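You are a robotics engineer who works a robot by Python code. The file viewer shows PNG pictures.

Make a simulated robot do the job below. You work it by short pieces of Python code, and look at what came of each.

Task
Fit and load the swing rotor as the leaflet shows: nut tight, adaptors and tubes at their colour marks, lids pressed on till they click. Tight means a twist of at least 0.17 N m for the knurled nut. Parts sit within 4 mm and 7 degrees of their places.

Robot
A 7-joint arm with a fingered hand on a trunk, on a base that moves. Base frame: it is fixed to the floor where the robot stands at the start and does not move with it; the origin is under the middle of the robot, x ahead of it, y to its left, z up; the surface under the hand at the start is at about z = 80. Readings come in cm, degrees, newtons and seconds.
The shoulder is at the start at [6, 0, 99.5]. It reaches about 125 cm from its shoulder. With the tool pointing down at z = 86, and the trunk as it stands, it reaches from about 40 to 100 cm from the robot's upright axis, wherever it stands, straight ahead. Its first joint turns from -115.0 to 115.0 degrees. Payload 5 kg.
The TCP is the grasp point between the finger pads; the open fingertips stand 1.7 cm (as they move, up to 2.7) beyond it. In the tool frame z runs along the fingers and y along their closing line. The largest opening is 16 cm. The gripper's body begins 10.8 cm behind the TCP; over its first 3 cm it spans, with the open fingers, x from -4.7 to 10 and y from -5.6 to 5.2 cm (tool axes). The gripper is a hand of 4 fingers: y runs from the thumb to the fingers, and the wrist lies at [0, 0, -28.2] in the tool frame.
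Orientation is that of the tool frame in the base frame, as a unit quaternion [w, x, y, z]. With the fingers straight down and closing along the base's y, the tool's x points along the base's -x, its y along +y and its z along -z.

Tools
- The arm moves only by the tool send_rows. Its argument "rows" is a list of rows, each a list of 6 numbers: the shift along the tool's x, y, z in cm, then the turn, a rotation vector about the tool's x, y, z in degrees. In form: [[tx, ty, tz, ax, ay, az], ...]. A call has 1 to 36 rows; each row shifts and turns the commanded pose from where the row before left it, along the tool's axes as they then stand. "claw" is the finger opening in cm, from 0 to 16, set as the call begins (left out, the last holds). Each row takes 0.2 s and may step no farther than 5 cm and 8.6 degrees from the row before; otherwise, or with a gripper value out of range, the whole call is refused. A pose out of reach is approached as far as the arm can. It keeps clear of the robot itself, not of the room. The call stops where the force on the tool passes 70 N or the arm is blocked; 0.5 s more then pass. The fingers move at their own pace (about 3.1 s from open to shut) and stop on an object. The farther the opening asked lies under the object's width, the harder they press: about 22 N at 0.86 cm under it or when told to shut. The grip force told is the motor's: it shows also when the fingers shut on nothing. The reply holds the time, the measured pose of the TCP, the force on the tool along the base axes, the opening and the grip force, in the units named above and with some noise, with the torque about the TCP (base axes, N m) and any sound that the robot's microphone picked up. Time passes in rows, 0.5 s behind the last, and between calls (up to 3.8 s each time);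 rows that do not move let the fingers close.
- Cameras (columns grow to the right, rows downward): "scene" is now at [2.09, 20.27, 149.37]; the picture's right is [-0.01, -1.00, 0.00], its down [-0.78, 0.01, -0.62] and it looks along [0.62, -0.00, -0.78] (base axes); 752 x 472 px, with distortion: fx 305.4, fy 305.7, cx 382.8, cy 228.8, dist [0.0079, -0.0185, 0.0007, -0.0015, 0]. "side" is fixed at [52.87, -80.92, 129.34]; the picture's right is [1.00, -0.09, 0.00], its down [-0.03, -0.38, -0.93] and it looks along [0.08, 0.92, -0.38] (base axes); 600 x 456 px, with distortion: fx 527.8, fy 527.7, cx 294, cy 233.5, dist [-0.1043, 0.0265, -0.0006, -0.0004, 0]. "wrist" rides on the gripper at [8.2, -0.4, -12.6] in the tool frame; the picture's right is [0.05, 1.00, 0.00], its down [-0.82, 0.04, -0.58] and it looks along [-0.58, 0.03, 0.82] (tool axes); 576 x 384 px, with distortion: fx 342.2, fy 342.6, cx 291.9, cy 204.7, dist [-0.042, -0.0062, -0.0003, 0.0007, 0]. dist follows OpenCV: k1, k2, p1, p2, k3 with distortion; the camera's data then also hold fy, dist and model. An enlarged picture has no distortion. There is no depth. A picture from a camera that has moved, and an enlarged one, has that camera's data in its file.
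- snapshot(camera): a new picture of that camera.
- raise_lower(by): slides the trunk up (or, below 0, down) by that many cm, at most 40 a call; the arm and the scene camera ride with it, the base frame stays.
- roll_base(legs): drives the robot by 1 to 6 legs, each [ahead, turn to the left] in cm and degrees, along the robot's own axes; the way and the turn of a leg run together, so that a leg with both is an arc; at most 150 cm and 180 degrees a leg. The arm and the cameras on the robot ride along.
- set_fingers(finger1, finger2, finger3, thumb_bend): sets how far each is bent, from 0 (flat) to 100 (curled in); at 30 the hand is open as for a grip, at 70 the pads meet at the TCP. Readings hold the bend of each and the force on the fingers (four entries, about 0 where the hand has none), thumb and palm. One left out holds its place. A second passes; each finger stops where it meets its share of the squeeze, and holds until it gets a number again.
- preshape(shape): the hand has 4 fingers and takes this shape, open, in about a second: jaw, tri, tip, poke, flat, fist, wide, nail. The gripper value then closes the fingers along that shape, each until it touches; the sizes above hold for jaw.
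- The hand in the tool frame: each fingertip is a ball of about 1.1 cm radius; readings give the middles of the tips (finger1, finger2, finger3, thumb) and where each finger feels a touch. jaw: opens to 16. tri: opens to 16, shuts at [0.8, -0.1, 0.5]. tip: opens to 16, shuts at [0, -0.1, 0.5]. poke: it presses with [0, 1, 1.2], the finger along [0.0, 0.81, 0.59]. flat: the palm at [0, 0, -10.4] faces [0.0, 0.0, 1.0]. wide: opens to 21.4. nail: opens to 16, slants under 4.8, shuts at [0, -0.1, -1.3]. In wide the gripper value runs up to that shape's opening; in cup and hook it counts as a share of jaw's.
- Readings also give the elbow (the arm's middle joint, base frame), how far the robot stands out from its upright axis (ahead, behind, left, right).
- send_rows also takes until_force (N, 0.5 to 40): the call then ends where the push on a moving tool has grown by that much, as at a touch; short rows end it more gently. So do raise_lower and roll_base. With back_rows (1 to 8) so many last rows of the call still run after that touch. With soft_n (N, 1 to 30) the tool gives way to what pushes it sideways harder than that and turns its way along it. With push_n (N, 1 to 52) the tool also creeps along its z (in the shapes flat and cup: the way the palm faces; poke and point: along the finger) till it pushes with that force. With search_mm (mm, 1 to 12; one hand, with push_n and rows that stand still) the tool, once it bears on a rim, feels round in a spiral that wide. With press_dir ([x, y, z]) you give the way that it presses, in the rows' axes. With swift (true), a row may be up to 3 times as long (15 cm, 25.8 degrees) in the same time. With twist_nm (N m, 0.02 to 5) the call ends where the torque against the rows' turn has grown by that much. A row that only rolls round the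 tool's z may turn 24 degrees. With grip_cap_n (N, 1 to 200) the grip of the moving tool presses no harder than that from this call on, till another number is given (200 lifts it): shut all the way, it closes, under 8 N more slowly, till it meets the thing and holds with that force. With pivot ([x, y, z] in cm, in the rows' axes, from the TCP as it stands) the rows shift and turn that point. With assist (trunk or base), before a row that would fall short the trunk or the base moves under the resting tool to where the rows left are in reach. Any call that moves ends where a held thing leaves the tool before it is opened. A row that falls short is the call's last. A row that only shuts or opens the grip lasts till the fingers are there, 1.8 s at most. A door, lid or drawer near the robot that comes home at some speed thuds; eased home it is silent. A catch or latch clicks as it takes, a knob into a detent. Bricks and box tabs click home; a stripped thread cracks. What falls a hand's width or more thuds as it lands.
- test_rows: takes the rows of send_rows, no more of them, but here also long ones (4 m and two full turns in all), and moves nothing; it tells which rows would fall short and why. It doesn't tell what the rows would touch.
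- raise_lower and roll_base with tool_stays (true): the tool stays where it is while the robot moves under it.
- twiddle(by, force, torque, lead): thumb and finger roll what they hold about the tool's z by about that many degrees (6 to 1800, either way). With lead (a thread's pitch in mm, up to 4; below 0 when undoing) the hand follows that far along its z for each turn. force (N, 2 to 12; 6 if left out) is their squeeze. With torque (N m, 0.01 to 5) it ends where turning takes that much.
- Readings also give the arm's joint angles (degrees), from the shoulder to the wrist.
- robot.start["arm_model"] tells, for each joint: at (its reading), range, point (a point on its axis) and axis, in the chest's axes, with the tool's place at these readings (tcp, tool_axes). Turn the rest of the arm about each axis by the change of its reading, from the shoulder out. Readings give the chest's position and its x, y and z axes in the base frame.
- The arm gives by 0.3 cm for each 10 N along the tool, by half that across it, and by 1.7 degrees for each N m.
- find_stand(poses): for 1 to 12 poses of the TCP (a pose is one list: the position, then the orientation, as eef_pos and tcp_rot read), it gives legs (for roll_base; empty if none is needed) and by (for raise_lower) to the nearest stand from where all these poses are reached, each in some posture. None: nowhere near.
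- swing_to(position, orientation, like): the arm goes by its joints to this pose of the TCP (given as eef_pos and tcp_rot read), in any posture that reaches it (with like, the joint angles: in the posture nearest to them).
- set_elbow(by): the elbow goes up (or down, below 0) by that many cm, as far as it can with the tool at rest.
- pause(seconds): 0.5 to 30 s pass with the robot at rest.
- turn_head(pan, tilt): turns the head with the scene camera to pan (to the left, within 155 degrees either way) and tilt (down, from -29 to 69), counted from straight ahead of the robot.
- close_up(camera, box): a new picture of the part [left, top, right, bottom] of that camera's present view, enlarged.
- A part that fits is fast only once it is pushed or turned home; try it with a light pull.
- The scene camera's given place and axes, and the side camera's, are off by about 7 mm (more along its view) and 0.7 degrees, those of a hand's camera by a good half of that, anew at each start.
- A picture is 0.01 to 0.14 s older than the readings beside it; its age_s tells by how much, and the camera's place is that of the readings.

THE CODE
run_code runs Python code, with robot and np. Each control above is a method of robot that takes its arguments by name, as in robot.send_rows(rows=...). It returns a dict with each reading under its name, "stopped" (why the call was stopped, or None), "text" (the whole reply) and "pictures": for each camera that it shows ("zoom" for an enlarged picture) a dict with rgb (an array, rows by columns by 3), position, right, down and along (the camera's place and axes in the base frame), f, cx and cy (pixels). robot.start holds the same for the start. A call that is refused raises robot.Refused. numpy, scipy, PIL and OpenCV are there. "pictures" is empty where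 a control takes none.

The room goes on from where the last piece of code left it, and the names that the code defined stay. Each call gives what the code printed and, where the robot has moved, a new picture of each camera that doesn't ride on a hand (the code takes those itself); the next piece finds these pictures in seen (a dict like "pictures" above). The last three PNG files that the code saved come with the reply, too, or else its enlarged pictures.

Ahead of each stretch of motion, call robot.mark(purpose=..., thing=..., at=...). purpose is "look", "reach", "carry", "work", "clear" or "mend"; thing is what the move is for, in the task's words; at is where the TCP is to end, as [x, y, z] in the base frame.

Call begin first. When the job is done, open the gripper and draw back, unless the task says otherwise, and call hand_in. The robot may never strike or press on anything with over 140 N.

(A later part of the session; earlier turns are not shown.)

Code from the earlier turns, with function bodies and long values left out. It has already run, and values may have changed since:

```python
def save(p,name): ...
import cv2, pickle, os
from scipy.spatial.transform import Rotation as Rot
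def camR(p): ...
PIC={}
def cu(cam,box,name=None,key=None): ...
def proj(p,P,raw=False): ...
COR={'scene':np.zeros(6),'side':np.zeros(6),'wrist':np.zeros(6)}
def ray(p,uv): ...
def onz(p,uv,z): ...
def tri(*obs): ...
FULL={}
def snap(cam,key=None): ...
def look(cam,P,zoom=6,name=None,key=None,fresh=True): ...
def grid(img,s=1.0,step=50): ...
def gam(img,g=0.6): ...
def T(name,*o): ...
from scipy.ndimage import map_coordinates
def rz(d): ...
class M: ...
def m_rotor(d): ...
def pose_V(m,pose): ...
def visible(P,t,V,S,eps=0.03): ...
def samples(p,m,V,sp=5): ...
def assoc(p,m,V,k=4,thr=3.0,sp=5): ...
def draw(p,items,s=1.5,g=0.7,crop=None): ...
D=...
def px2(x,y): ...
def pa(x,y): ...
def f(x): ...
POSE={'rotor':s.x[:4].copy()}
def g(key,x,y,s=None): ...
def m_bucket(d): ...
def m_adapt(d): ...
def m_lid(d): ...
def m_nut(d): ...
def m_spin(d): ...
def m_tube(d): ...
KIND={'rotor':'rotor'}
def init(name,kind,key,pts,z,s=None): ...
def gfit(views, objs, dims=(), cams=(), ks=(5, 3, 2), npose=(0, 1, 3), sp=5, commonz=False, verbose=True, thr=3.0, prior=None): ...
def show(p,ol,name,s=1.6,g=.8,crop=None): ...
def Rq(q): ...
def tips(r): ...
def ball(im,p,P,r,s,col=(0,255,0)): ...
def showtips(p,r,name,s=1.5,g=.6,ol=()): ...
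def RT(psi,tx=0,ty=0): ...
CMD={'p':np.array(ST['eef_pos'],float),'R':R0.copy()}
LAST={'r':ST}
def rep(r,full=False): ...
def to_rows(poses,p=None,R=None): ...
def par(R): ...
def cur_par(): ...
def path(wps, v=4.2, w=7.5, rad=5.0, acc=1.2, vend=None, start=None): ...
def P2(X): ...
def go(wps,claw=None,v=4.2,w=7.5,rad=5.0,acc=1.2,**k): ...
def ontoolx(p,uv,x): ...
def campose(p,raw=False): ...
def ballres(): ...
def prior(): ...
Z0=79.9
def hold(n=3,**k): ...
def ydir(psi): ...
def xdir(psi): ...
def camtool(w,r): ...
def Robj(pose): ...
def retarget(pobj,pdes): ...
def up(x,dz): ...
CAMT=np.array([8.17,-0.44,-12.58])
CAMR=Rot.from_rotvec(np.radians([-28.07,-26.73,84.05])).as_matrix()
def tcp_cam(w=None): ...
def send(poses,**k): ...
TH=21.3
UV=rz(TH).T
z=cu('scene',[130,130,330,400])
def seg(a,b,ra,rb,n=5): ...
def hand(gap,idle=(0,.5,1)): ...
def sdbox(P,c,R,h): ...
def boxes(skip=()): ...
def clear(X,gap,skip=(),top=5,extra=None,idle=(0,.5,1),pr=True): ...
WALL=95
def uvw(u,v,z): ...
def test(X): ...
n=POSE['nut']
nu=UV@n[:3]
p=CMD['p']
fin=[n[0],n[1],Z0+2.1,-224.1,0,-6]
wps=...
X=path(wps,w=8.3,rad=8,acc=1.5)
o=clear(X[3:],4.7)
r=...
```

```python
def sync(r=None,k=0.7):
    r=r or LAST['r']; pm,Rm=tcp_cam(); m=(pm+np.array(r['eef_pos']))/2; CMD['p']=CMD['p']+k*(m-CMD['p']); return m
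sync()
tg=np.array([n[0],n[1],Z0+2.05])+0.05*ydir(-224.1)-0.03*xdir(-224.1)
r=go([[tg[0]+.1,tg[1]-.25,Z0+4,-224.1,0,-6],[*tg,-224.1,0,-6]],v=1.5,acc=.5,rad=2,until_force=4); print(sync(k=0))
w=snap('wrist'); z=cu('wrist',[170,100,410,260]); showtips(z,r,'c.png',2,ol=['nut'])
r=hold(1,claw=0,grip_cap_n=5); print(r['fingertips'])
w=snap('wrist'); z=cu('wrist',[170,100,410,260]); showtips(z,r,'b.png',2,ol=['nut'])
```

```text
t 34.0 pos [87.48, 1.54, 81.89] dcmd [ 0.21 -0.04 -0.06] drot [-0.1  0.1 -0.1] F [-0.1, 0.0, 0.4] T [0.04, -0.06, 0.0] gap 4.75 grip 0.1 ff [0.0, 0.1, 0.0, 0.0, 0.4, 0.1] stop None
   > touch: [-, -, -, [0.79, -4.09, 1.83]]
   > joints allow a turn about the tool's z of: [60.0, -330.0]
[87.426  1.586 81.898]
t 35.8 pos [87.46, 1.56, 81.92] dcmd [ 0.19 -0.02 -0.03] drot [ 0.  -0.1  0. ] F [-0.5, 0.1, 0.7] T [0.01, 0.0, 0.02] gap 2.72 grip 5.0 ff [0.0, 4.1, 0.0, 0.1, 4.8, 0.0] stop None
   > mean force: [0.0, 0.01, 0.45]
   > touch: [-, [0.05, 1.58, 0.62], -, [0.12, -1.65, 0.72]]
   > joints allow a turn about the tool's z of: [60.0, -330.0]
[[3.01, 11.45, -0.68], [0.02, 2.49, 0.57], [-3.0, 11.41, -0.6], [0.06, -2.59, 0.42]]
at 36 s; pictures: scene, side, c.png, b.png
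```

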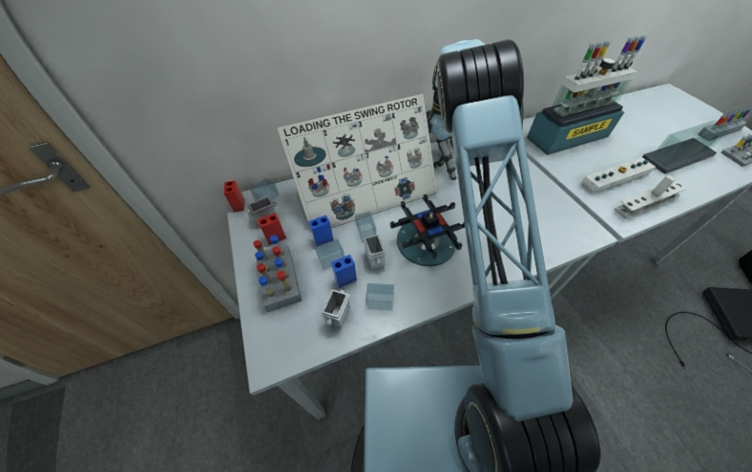

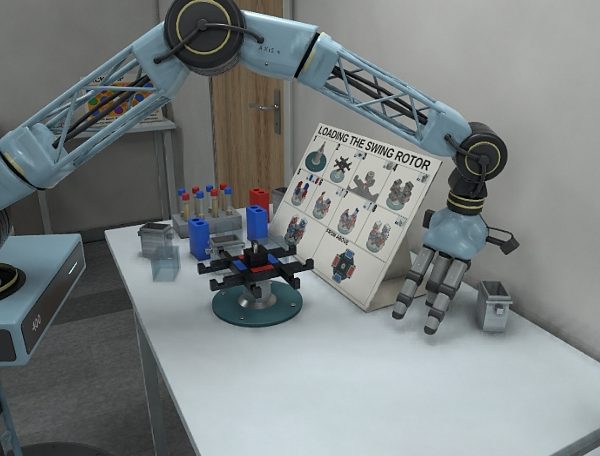

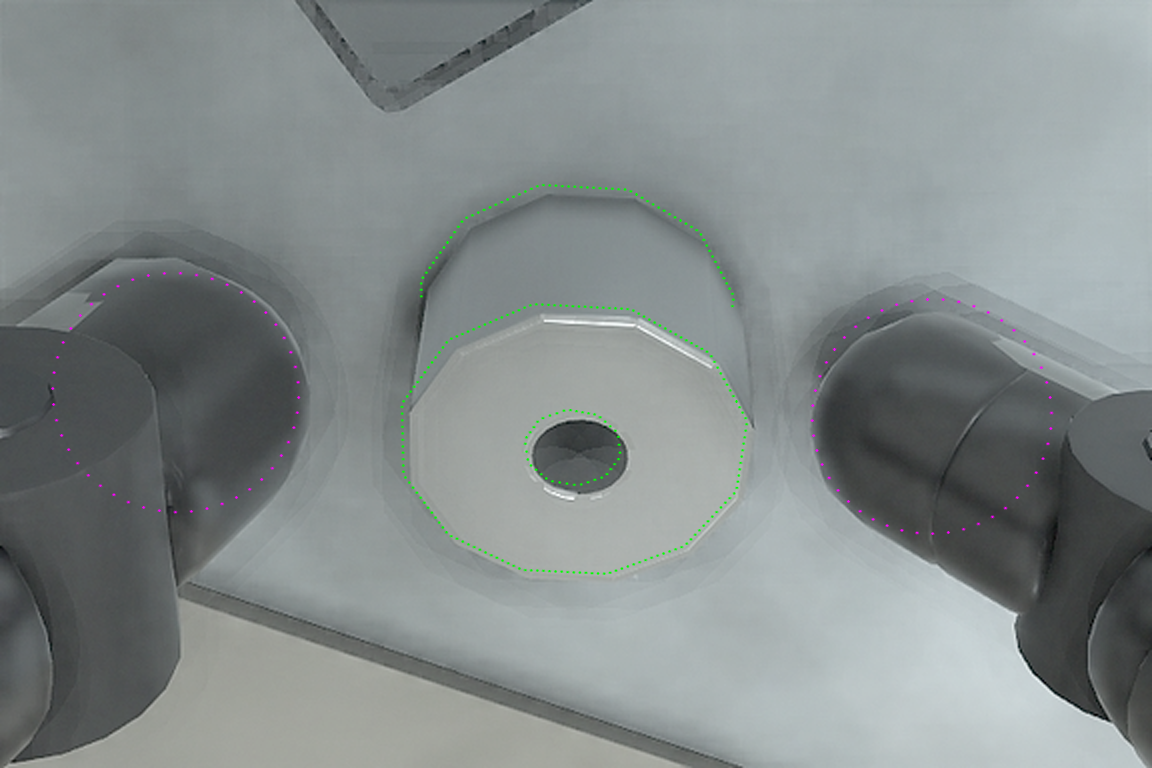

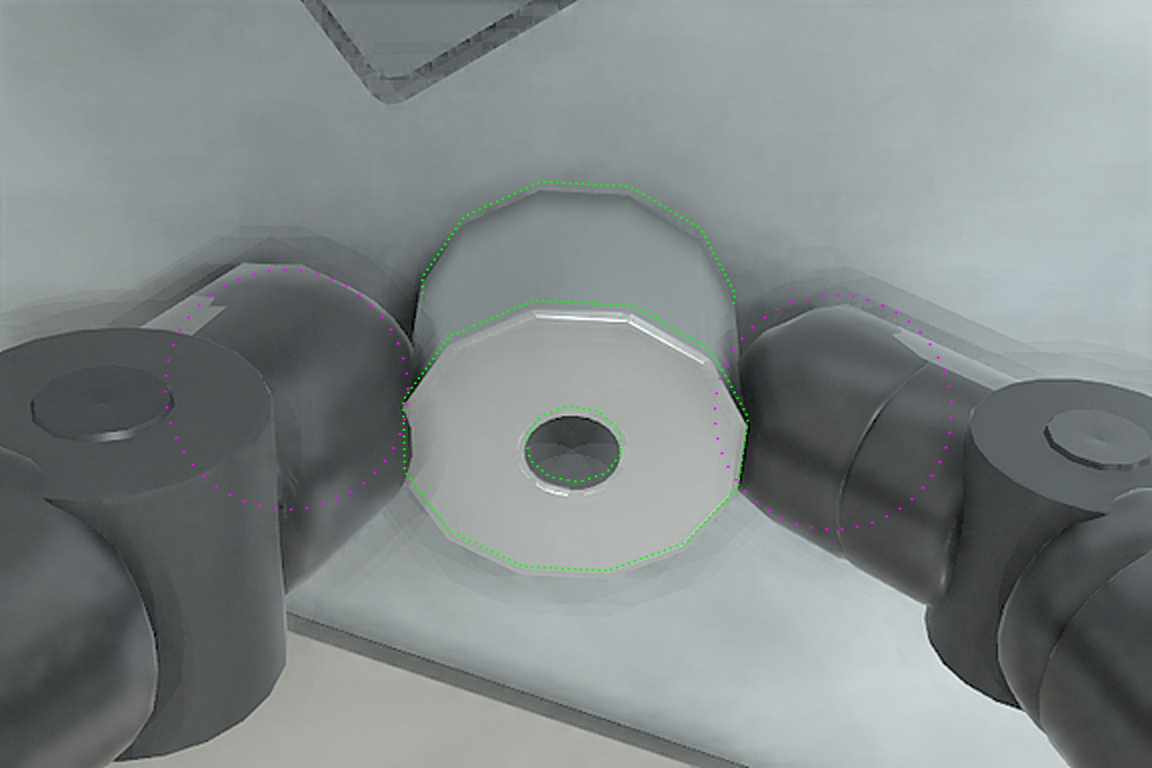

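```python
p=sync(k=1); sp=POSE['spin']
OFFN=rz(224.1)@(np.array([n[0],n[1],Z0])-p); print(OFFN)
psi=-69; tg=np.array([sp[0],sp[1],Z0+13.0])-rz(psi)@OFFN
robot.mark(purpose='carry',thing='knurled nut',at=[tg[0],tg[1],tg[2]-1])
wps=[[*uvw(nu[0]+.2,nu[1]-2.0,Z0+8),-224.1,0,-6],[*uvw(76,-37,Z0+16),-195,0,-6],[*uvw(58,-24,Z0+19),-105,0,-6],[tg[0],tg[1],Z0+18,psi,0,-6],[*tg,psi,0,-6]]
X=path(wps,w=8.3,rad=6,acc=1.0); print(len(X)); o=clear(X[1:],2.8,skip=['nut'])
r=go(wps,w=8.3,rad=6,acc=1.0,grip_cap_n=6); print(r['fingertips'])
pm=sync(k=1); POSE['nut']=np.r_[pm+rz(psi)@OFFN,0.9+224.1+psi,0,0]
a=look('scene',POSE['nut'][:3],6); b=look('side',POSE['nut'][:3],6); w=snap('wrist'); z=cu('wrist',[170,70,410,230])
show(b,['nut','rotor'],'b.png',1.8,.6); show(a,['nut','rotor'],'a.png',1.5,.6); show(z,['nut','rotor'],'c.png',1.8,.6)
```

```text
[ 0.056  0.066 -2.026]
25
[(1.71, 'leaflet', 'cam', 0), (1.79, 'spin', 'ftip', 23), (2.33, 'table', 'fnail', 0), (2.43, 'rotor', 'fnail', 23), (3.05, 'K1', 'ttip', 1)]
t 41.1 pos [53.15, 6.78, 94.99] dcmd [-0.15  0.06  0.06] drot [-0.2 -0.  -0.2] F [-0.4, 0.3, -0.6] T [-0.02, -0.02, -0.01] gap 2.72 grip 5.9 ff [0.0, 5.2, 0.0, 0.0, 5.2, 0.0] stop None
   > touch: [-, [0.08, 1.64, 0.51], -, [0.0, -1.44, 0.46]]
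   > joints allow a turn about the tool's z of: [170.0, -170.0]
[[3.05, 9.55, 0.45], [0.02, 2.49, 0.57], [-2.97, 9.53, 0.52], [0.02, -2.55, 0.44]]
at 41 s; pictures: scene, side, b.png, a.png, c.png
```

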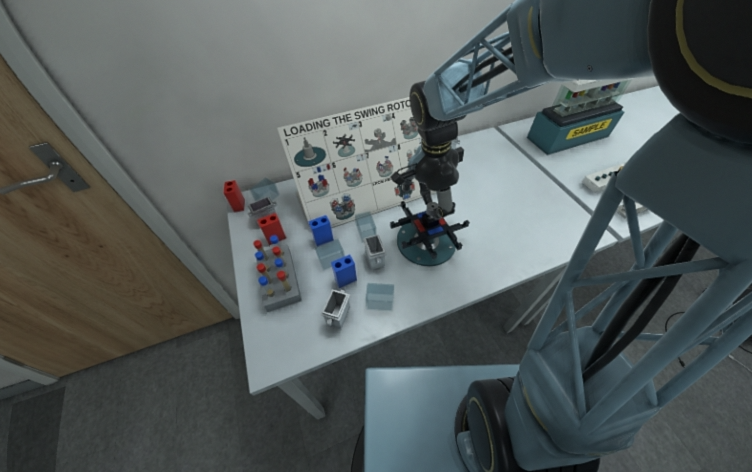

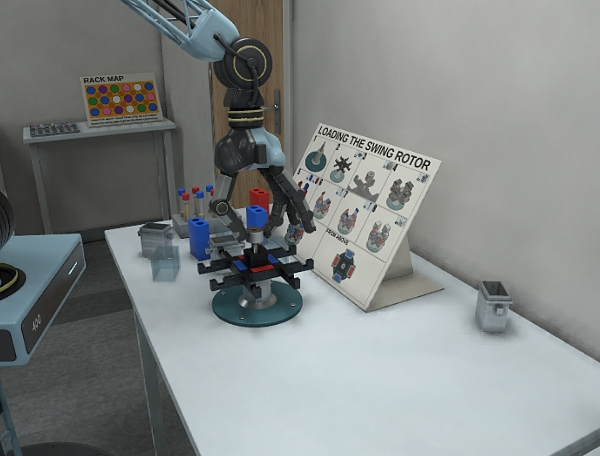

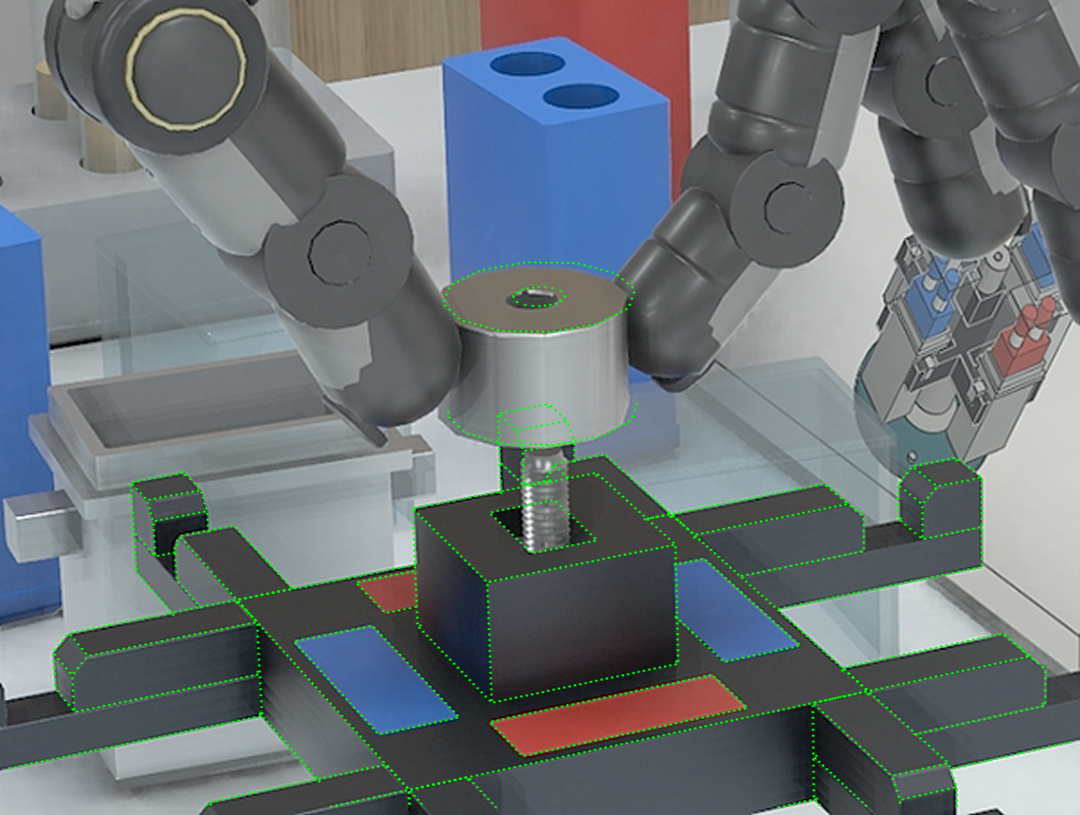

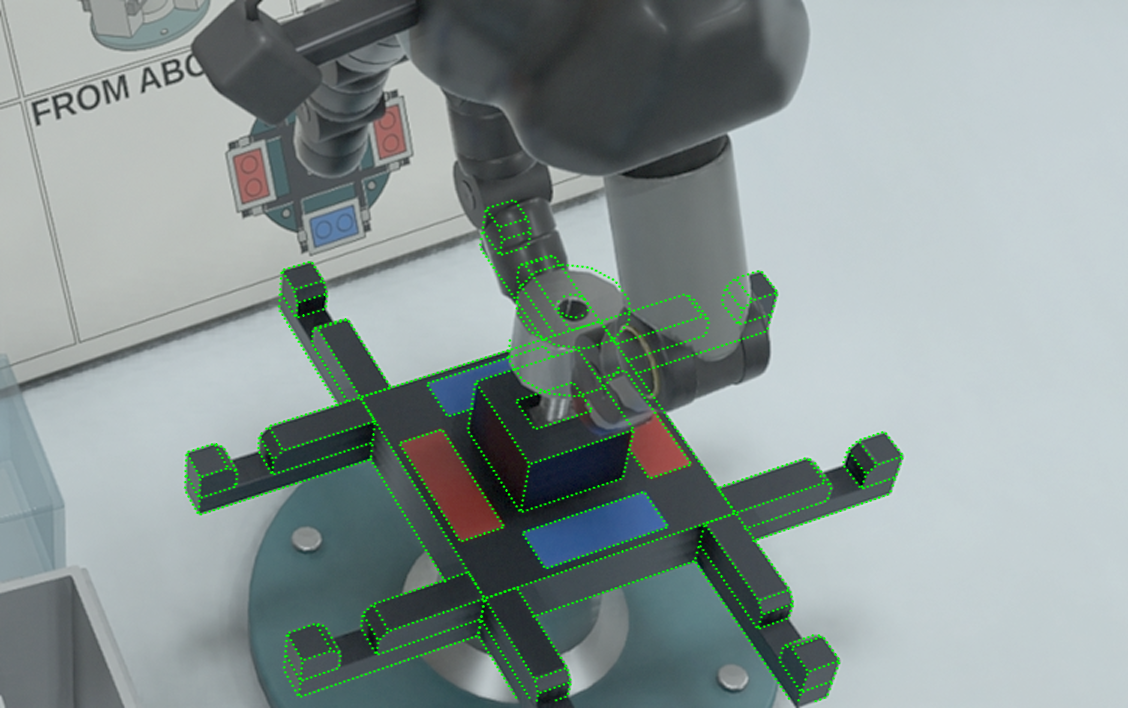

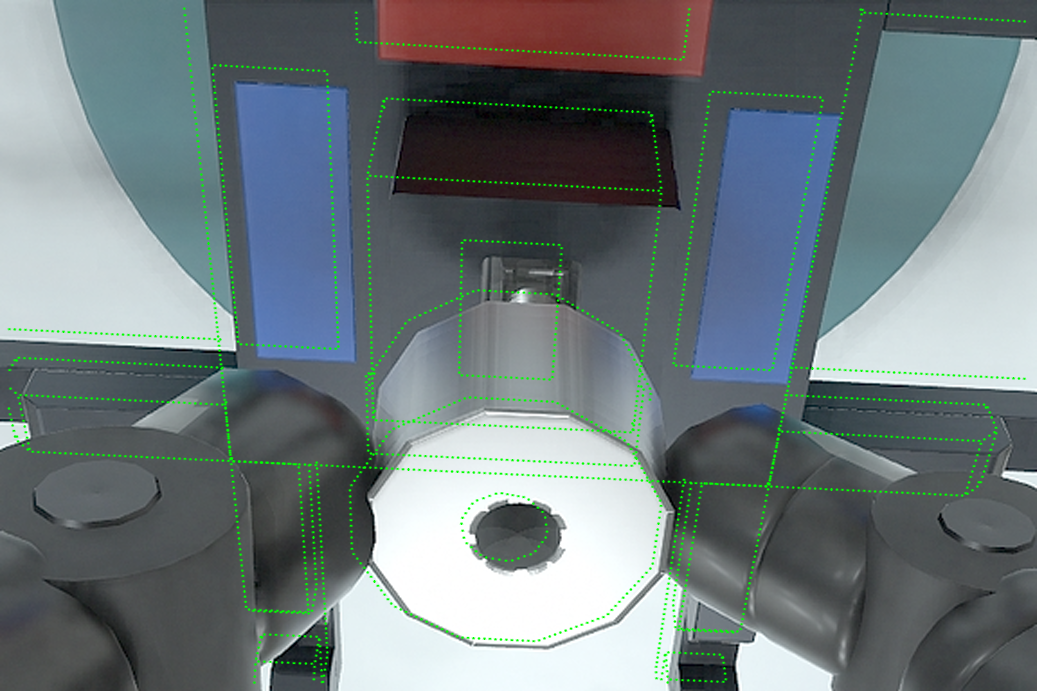

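```python
for k in ['v0','v1']: COR['old_'+k]=COR.pop(k)
VN=[10]
def newv(*pics):
    for k in [k for k in COR if k[0]=='v']: COR.pop(k)
    VN[0]+=1; k='v%d'%VN[0]; COR[k]=np.zeros(6)
    for p in pics: p['vid']=k
    return k
def handmask(p,gap,r=None,grow=0.25,extra=()):
    # blank out what the hand covers
    pm,Rm=tcp_cam(FULL['wrist']); S,N=hand(gap,idle=(0,1)); H,W=p['rgb'].shape[:2]; m=np.ones((H,W),np.uint8); R,t=campose(p,True)
    for s,nm in zip(S,N):
        if p['cam']=='wrist' and nm in('cam','palm','wrist'): continue
        P=Rm@s[:3]+pm; d=(P-t)@R[:,2]
        if d<2: continue
        u,v=proj(p,P,raw=p['cam']=='wrist' and False)[0]
        if abs(u)<5000 and abs(v)<5000: cv2.circle(m,(int(u),int(v)),int(p['f']*(s[3]+grow)/d*np.sqrt(np.linalg.norm(P-t)/d)),0,-1)
    p['mask']=m>0
def vprior():
    return np.concatenate([COR[k]/np.array([.12,.12,.12,.12,.12,.12]) for k in COR if k[0]=='v'])
def fitview(pics,static,ks=(16,10,6,3),verbose=True):
    k=newv(*pics)
    for kk in ks:
        gfit([(p,static) for p in pics],[],cams=[k],ks=(kk,),prior=vprior,verbose=False)
    gfit([(p,static) for p in pics],[],cams=[k],ks=(2.5,),prior=vprior,verbose=verbose); print('view cor',COR[k]); return k
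for p_ in(w,z): handmask(p_,2.8)
fitview([w,z],['rotor'])
z.pop('mask')
gfit([(z,['nut']),(b,['nut']),(a,['nut'])],['nut'],ks=(10,6,3,2),npose=range(6))
show(b,['nut','spin'],'b.png',1.8,.6); show(z,['nut','rotor'],'c.png',1.8,.6); print(POSE['spin'],POSE['rotor'])
```

```text
wr/rotor:640/730,0.32 wr/rotor:588/739,0.49
view cor [-0.213 -0.186 -0.07  -0.018 -0.082 -0.107]
wr/nut:148/154,0.27 si/nut:72/73,0.41 sc/nut:53/63,0.21
nut [ 53.246   6.673  92.849 156.146  -0.301   1.454]
[53.383  6.689 79.906 21.113] [53.336  6.686 86.744 21.226 -0.028  0.027]
at 41 s; pictures: b.png, c.png
```

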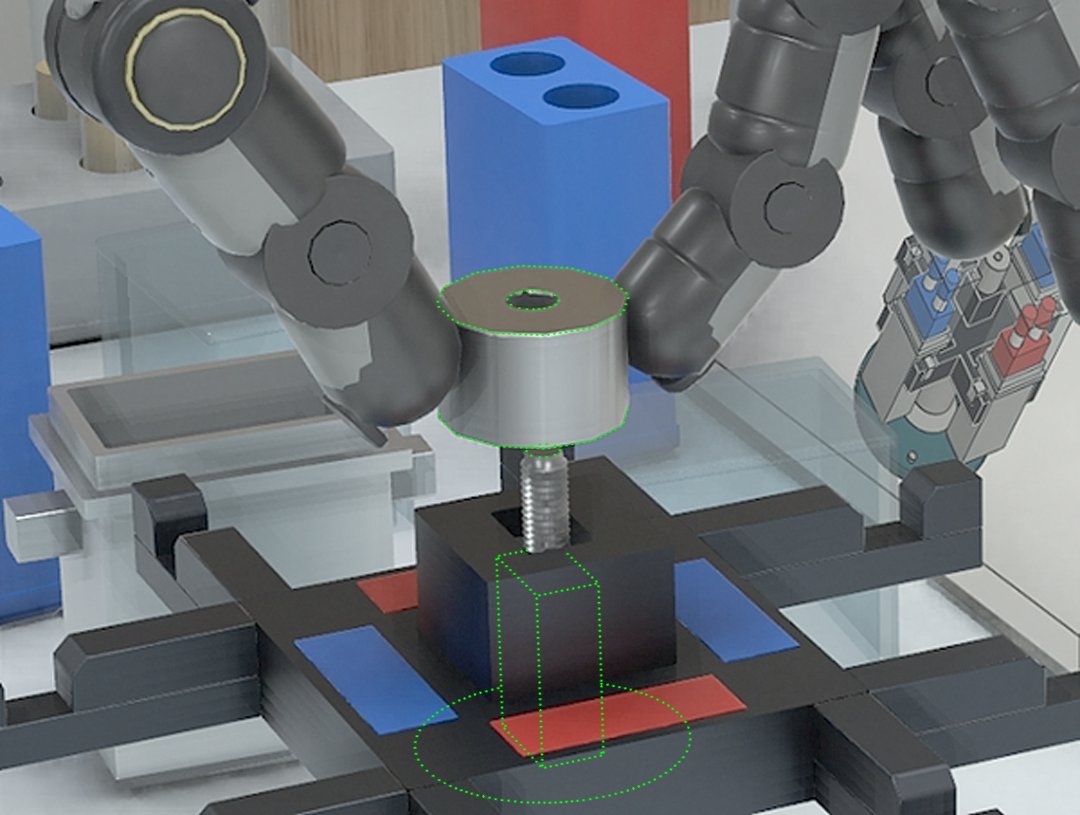

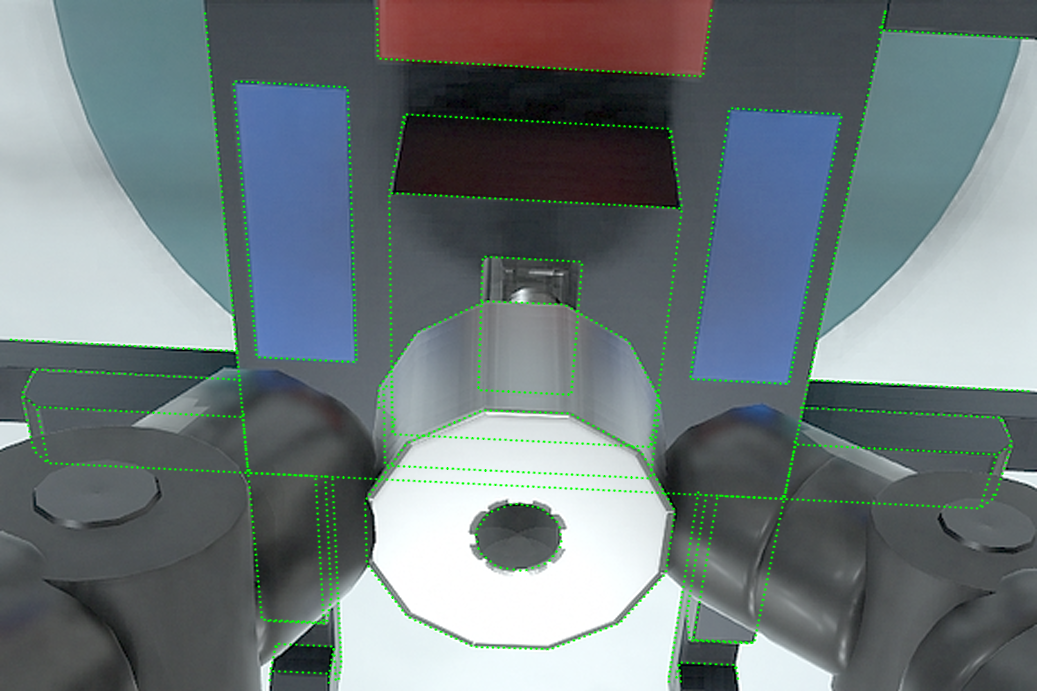

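```python
AX=np.array([53.37,6.69])
X=retarget(POSE['nut'],[AX[0],AX[1],Z0+10.85,POSE['nut'][3]]); print(X)
r=go([up(X,1.7),up(X,0)],v=0.25,w=1,acc=0.2,rad=0.2,until_force=2.5); print(r['fingertips'])
POSE['nut']=np.r_[AX,Z0+10.85+CMD['p'][2]-X[2],POSE['nut'][3],0,0]; print(POSE['nut'][2]-Z0)
def meas_nut(ks=(8,5,3,2),gap=2.8):
    global a,b,w,z
    a=look('scene',POSE['nut'][:3],6); b=look('side',POSE['nut'][:3],6); w=snap('wrist'); z=cu('wrist',[170,70,410,230])
    for p_ in(w,z): handmask(p_,gap)
    fitview([w,z],['rotor'],verbose=False); z.pop('mask')
    gfit([(z,['nut']),(b,['nut']),(a,['nut'])],['nut'],ks=ks,npose=range(6)); print('nut bottom h',POSE['nut'][2]-Z0,'above hub',POSE['nut'][2]-POSE['rotor'][2]-4)
    show(b,['nut'],'b.png',1.6,.6); show(z,['nut'],'c.png',1.6,.6)
meas_nut()
```

```text
[ 53.388   6.707  92.838 -69.077  -1.469  -6.239]
t 43.4 pos [53.4, 6.75, 93.37] dcmd [0.01 0.04 0.3 ] drot [-0.2  0.3  0.1] F [0.7, -0.8, -2.4] T [0.0, 0.01, 0.0] gap 2.75 grip 5.5 ff [0.1, 5.1, 0.1, 0.0, 5.3, 0.1] stop stopped in row 9: the force on the tool changed by as much as was asked; the commanded pose now lies on the row's line, as far along as the tool got
   > touch: [-, [0.03, 1.75, 0.64], -, [0.02, -1.37, 0.5]]
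   > joints allow a turn about the tool's z of: [170.0, -170.0]
   > stopped in row 9: the force on the tool changed by as much as was asked; the commanded pose now lies on the row's line, as far along as the tool got
[[3.05, 9.55, 0.45], [0.02, 2.49, 0.57], [-2.97, 9.53, 0.52], [0.02, -2.55, 0.44]]
11.08515548238178
view cor [-0.267  0.007 -0.215 -0.109 -0.052 -0.02 ]
wr/nut:146/154,0.15 si/nut:71/73,0.18 sc/nut:50/62,0.33
nut [ 53.396   6.683  91.261 156.53    0.05   -0.138]
nut bottom h 11.361069915397309 above hub 0.517194169869498
at 43 s; pictures: scene, side, b.png, c.png
```

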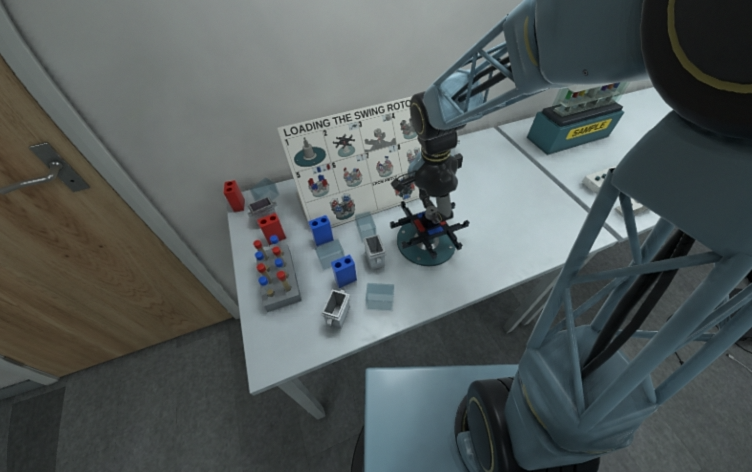

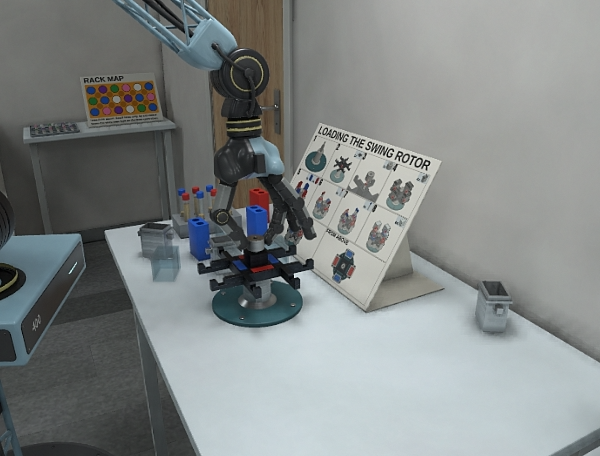

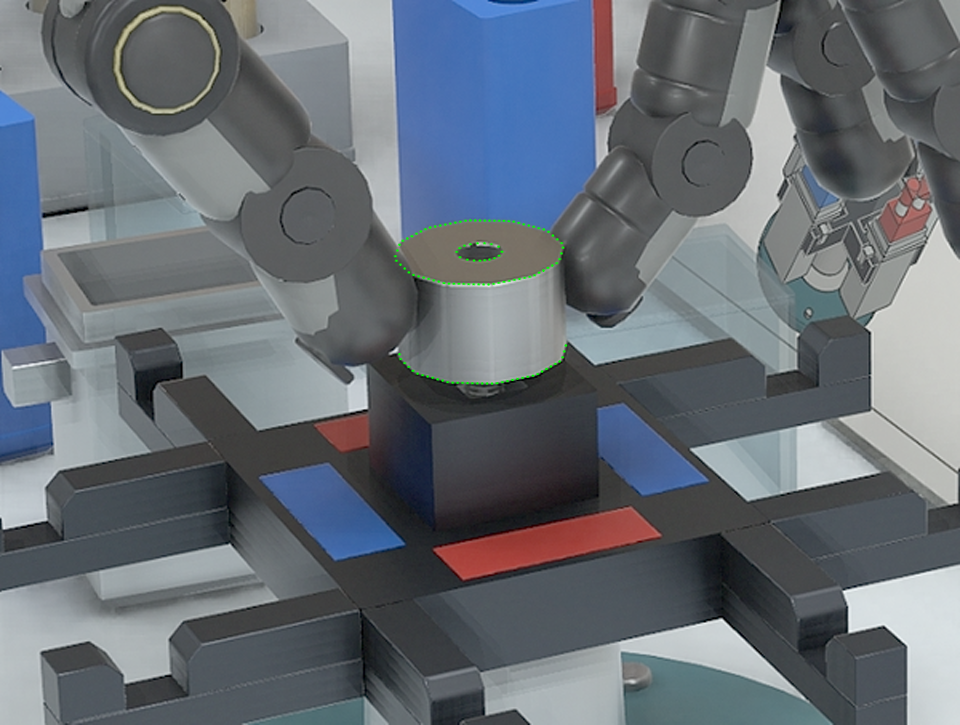

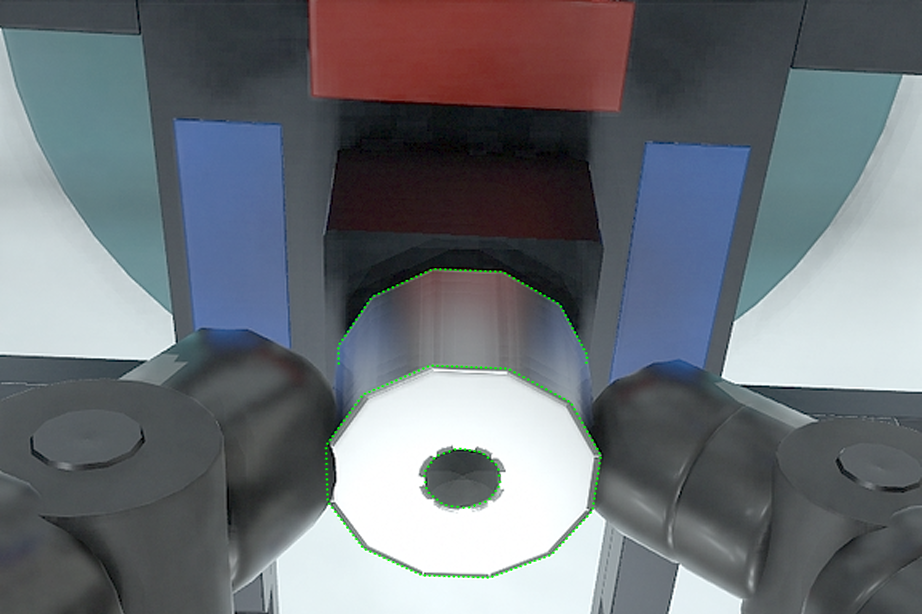

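```python
p_=PIC['si_B']; zs=np.linspace(10.7,11.9,240); prof=[]
for dx in(-.25,-.1,.1,.25):
    q=proj(p_,np.c_[AX[0]+dx+0*zs,AX[1]-.3+0*zs,Z0+zs]); s=map_coordinates(p_['rgb'].mean(2),[q[:,1],q[:,0]],order=1); prof.append(s-s.mean())
ps=np.linspace(.08,.25,200); print('pitch',ps[np.argmax([sum(abs(np.sum(s*np.exp(2j*np.pi*zs/pp))) for s in prof) for pp in ps])])
def truetcp():
    w=FULL['wrist']; k=w.get('vid'); c=COR[k] if k in COR else np.zeros(6); R,t=campose(w,True)
    Rt=R@Rot.from_rotvec(np.radians(c[3:])).as_matrix()@CAMR.T; return t+R@c[:3]-Rt@CAMT,Rt
pt,Rt=truetcp(); print(pt,par(Rt),CMD['p'])
CMD['p']=np.array([CMD['p'][0],CMD['p'][1],93.25])
robot.mark(purpose='work',thing='knurled nut',at=[AX[0],AX[1],Z0+12.7])
nb=POSE['nut'][2]
dxy=AX-(np.array(LAST['r']['eef_pos'][:2])+pt[:2]+CMD['p'][:2])/3; print(dxy)
r=go([[CMD['p'][0]+dxy[0],CMD['p'][1]+dxy[1],nb+1.85,-69,0,0]],claw=3.8,v=0.5,w=2.5,acc=.3)
r=robot.twiddle(by=720,force=6,torque=0.1,lead=1.25); rep(r,True)
meas_nut(gap=3.5)
```

```text
pitch 0.12527638190954773
[53.265  6.714 93.253] [-68.88   -1.203  -6.402] [53.388  6.707 93.073]
[ 0.019 -0.033]
t 44.6 pos [53.38, 6.74, 93.34] dcmd [-0.03  0.07  0.23] drot [-0.1  0.1  0.1] F [0.1, 0.5, -0.4] T [0.0, 0.0, 0.0] gap 3.66 grip 0.0 ff [0.0, 0.0, 0.0, 0.0, 0.0, 0.0] stop None
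   > joints allow a turn about the tool's z of: [180.0, -160.0]
time_s: 95.8
eef_pos: [53.36, 6.76, 92.9]
tcp_rot: [0.0, 0.573, 0.82, -0.004]
ft_force: [0.4, 1.5, 0.1]
mean force: [0.03, -0.25, 0.04]
ft_torque: [-0.05, -0.02, 0.03]
finger_gap: 3.76
grip_force: 0.1
shape: tip
bend: [1.0, 60.0, 2.0, 61.0]
finger forces: [0.0, 0.0, 0.1, 0.0, 0.1, 0.1]
fingertips: [[3.02, 12.4, -1.39], [-0.02, 2.99, 0.67], [-3.03, 12.55, -1.44], [0.02, -3.24, 0.43]]
joint angles: [-2.6, 7.5, 6.0, 124.2, -1.5, 48.6, -10.6]
elbow: [16.76, 0.77, 148.79]
trunk travel left (down, up): [-35.0, 64.0]
robot x, y, heading: [0.08, 0.08, -0.1]
stands out: [67.9, 31.0, 35.0, 35.0]
chest position: [-0.07, 0.09, 99.48]
chest axes: [[1.0, 0.0, -0.0001], [0.0, 1.0, -0.0001], [0.0001, 0.0001, 1.0]]
head pan, tilt: [-0.4, 51.4]
fingers rolled: 720.0
strokes: 6
view cor [-0.222 -0.153 -0.074 -0.051 -0.016 -0.058]
wr/nut:157/157,0.23 si/nut:77/77,0.21 sc/nut:53/60,0.32
nut [ 53.396   6.687  91.007 160.185   0.306  -0.05 ]
nut bottom h 11.1070086945153 above hub 0.26313294898749007
at 96 s; pictures: scene, side, b.png, c.png
```

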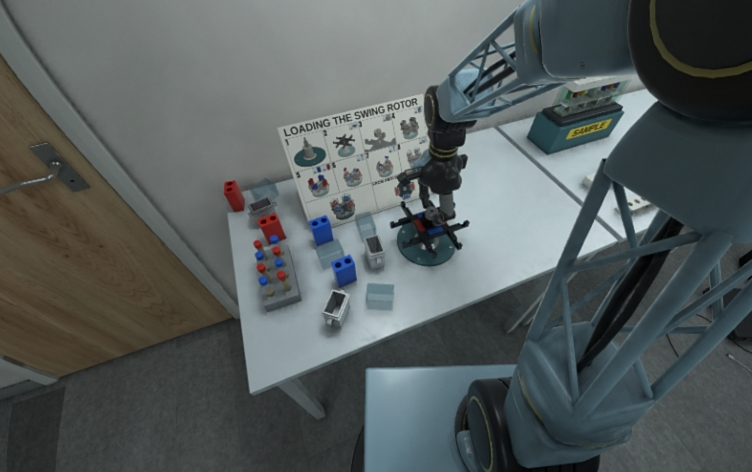

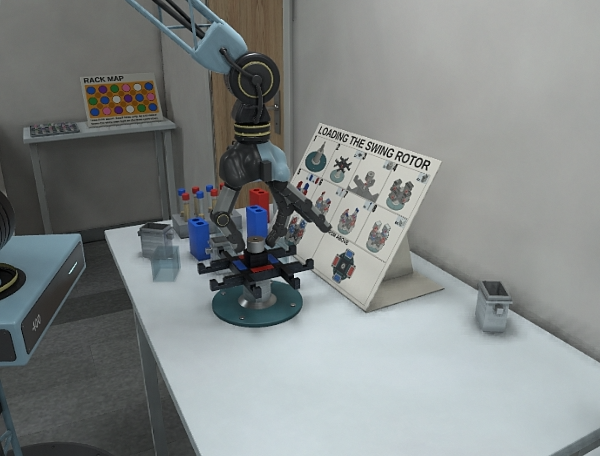

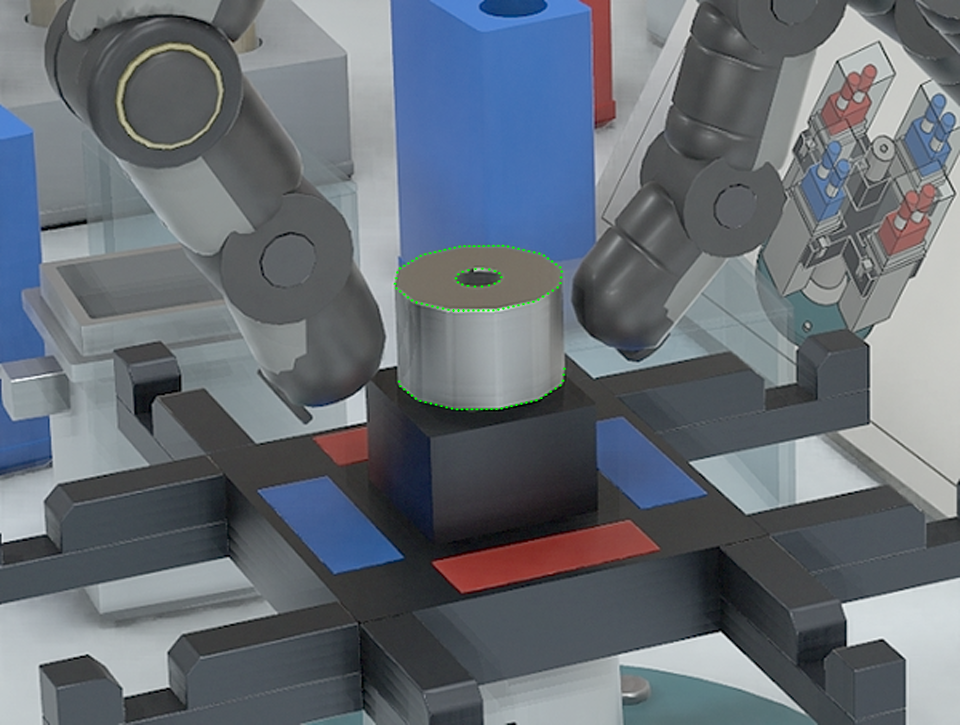

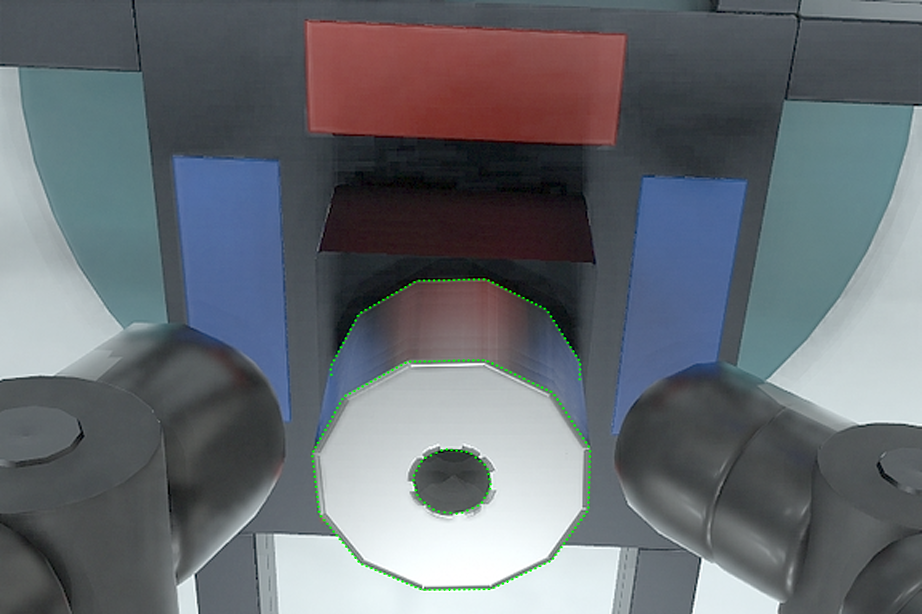

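```python
r=robot.twiddle(by=1080,force=11,torque=0.24,lead=1.25); rep(r,True)
meas_nut(gap=3.5)
```

```text
time_s: 147.4
eef_pos: [53.57, 6.59, 92.52]
tcp_rot: [0.005, 0.998, -0.059, 0.004]
ft_force: [0.0, -0.3, -0.2]
mean force: [0.07, -0.16, 0.16]
ft_torque: [-0.02, -0.01, -0.01]
finger_gap: 3.65
grip_force: 0.1
shape: tip
bend: [1.0, 61.0, 2.0, 60.0]
finger forces: [0.1, 0.0, 0.0, 0.1, 0.0, 0.1]
fingertips: [[2.97, 12.47, -1.52], [0.02, 2.9, 0.74], [-3.02, 12.36, -1.42], [0.04, -3.09, 0.4]]
joint angles: [-13.2, 7.5, -5.3, 124.8, 0.1, 47.4, 104.7]
elbow: [16.54, 2.0, 148.71]
trunk travel left (down, up): [-35.0, 64.0]
robot x, y, heading: [0.08, 0.08, -0.1]
stands out: [64.1, 31.0, 35.0, 35.0]
chest position: [-0.07, 0.09, 99.48]
chest axes: [[1.0, 0.0, -0.0001], [0.0, 1.0, -0.0001], [0.0001, 0.0001, 1.0]]
head pan, tilt: [-0.4, 51.4]
fingers rolled: 681.0
strokes: 6
stopped: the twist at the wrist rose to the torque asked for
view cor [-0.554  0.162  0.045 -0.024  1.916 -2.723]
wr/nut:156/158,0.46 si/nut:17/76,1.11 sc/nut:59/59,0.22
nut [ 53.365   6.674  90.79  167.573  -0.07   -0.704]
nut bottom h 10.890425669668105 above hub 0.0465499241402938
at 147 s; pictures: scene, side, b.png, c.png
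```

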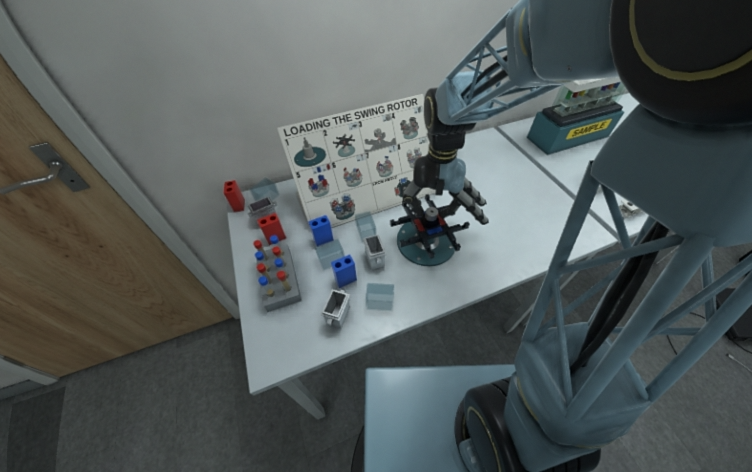

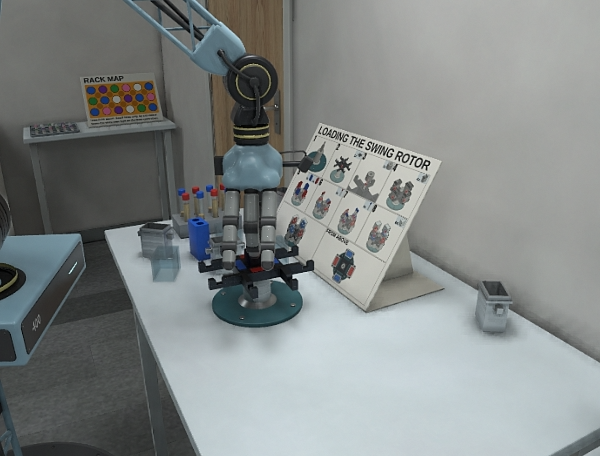

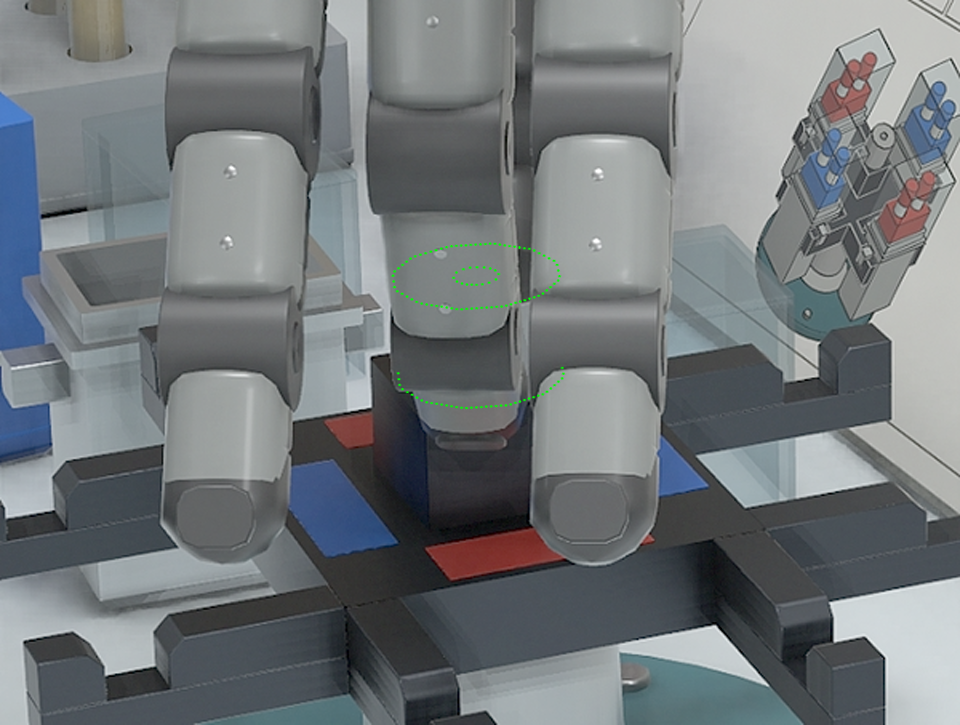

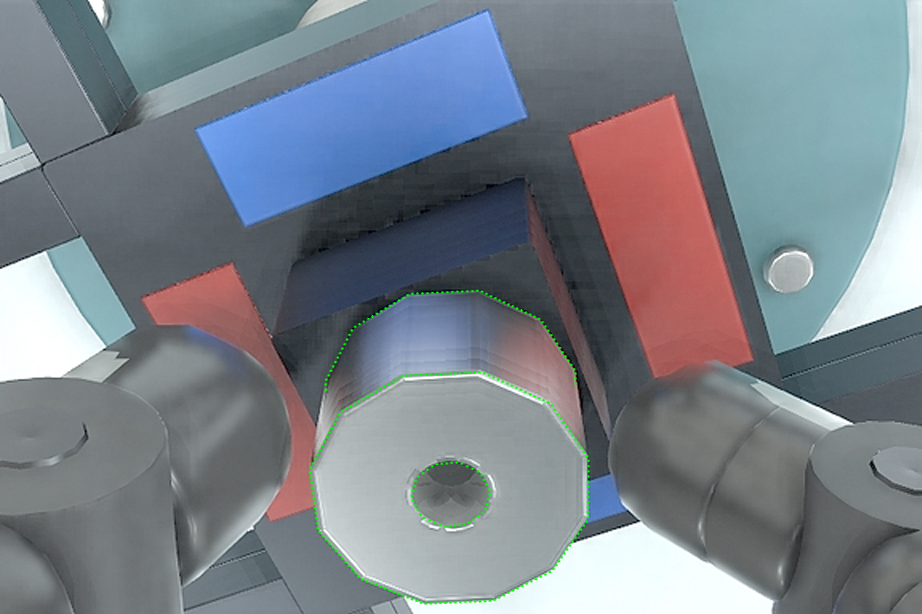

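```python
a=look('scene',POSE['rotor'][:3],5.5); b=look('side',POSE['rotor'][:3],3.8)
handmask(a,3.6); handmask(b,3.6)
POSE['rotor'][3]-=3
gfit([(a,['rotor']),(b,['rotor'])],['rotor'],ks=(8,5,3,2),npose=range(6))
fitview([w,z],['rotor'])
gfit([(z,['nut']),(a,['nut'])],['nut'],ks=(4,3,2),npose=range(6)); print('above hub',POSE['nut'][2]-POSE['rotor'][2]-4)
a.pop('mask');b.pop('mask')
show(b,['rotor'],'b.png',1.6,.6); show(a,['rotor','nut'],'a.png',1.5,.6); zz=cu('scene',[421,200,445,230]); save(gam(zz['rgb'],.6),'c.png')
```

```text
sc/rotor:794/1009,0.32 si/rotor:622/667,0.28
rotor [53.373  6.709 86.746 17.876 -0.028  0.032]
wr/rotor:683/792,0.32 wr/rotor:827/1196,0.41
view cor [-0.103  0.114  0.026 -0.079  0.008  0.016]
wr/nut:153/158,0.38 sc/nut:56/56,0.20
nut [ 53.408   6.693  90.785 165.431  -0.181  -1.321]
above hub 0.03944983473158459
at 147 s; pictures: b.png, a.png, c.png
```

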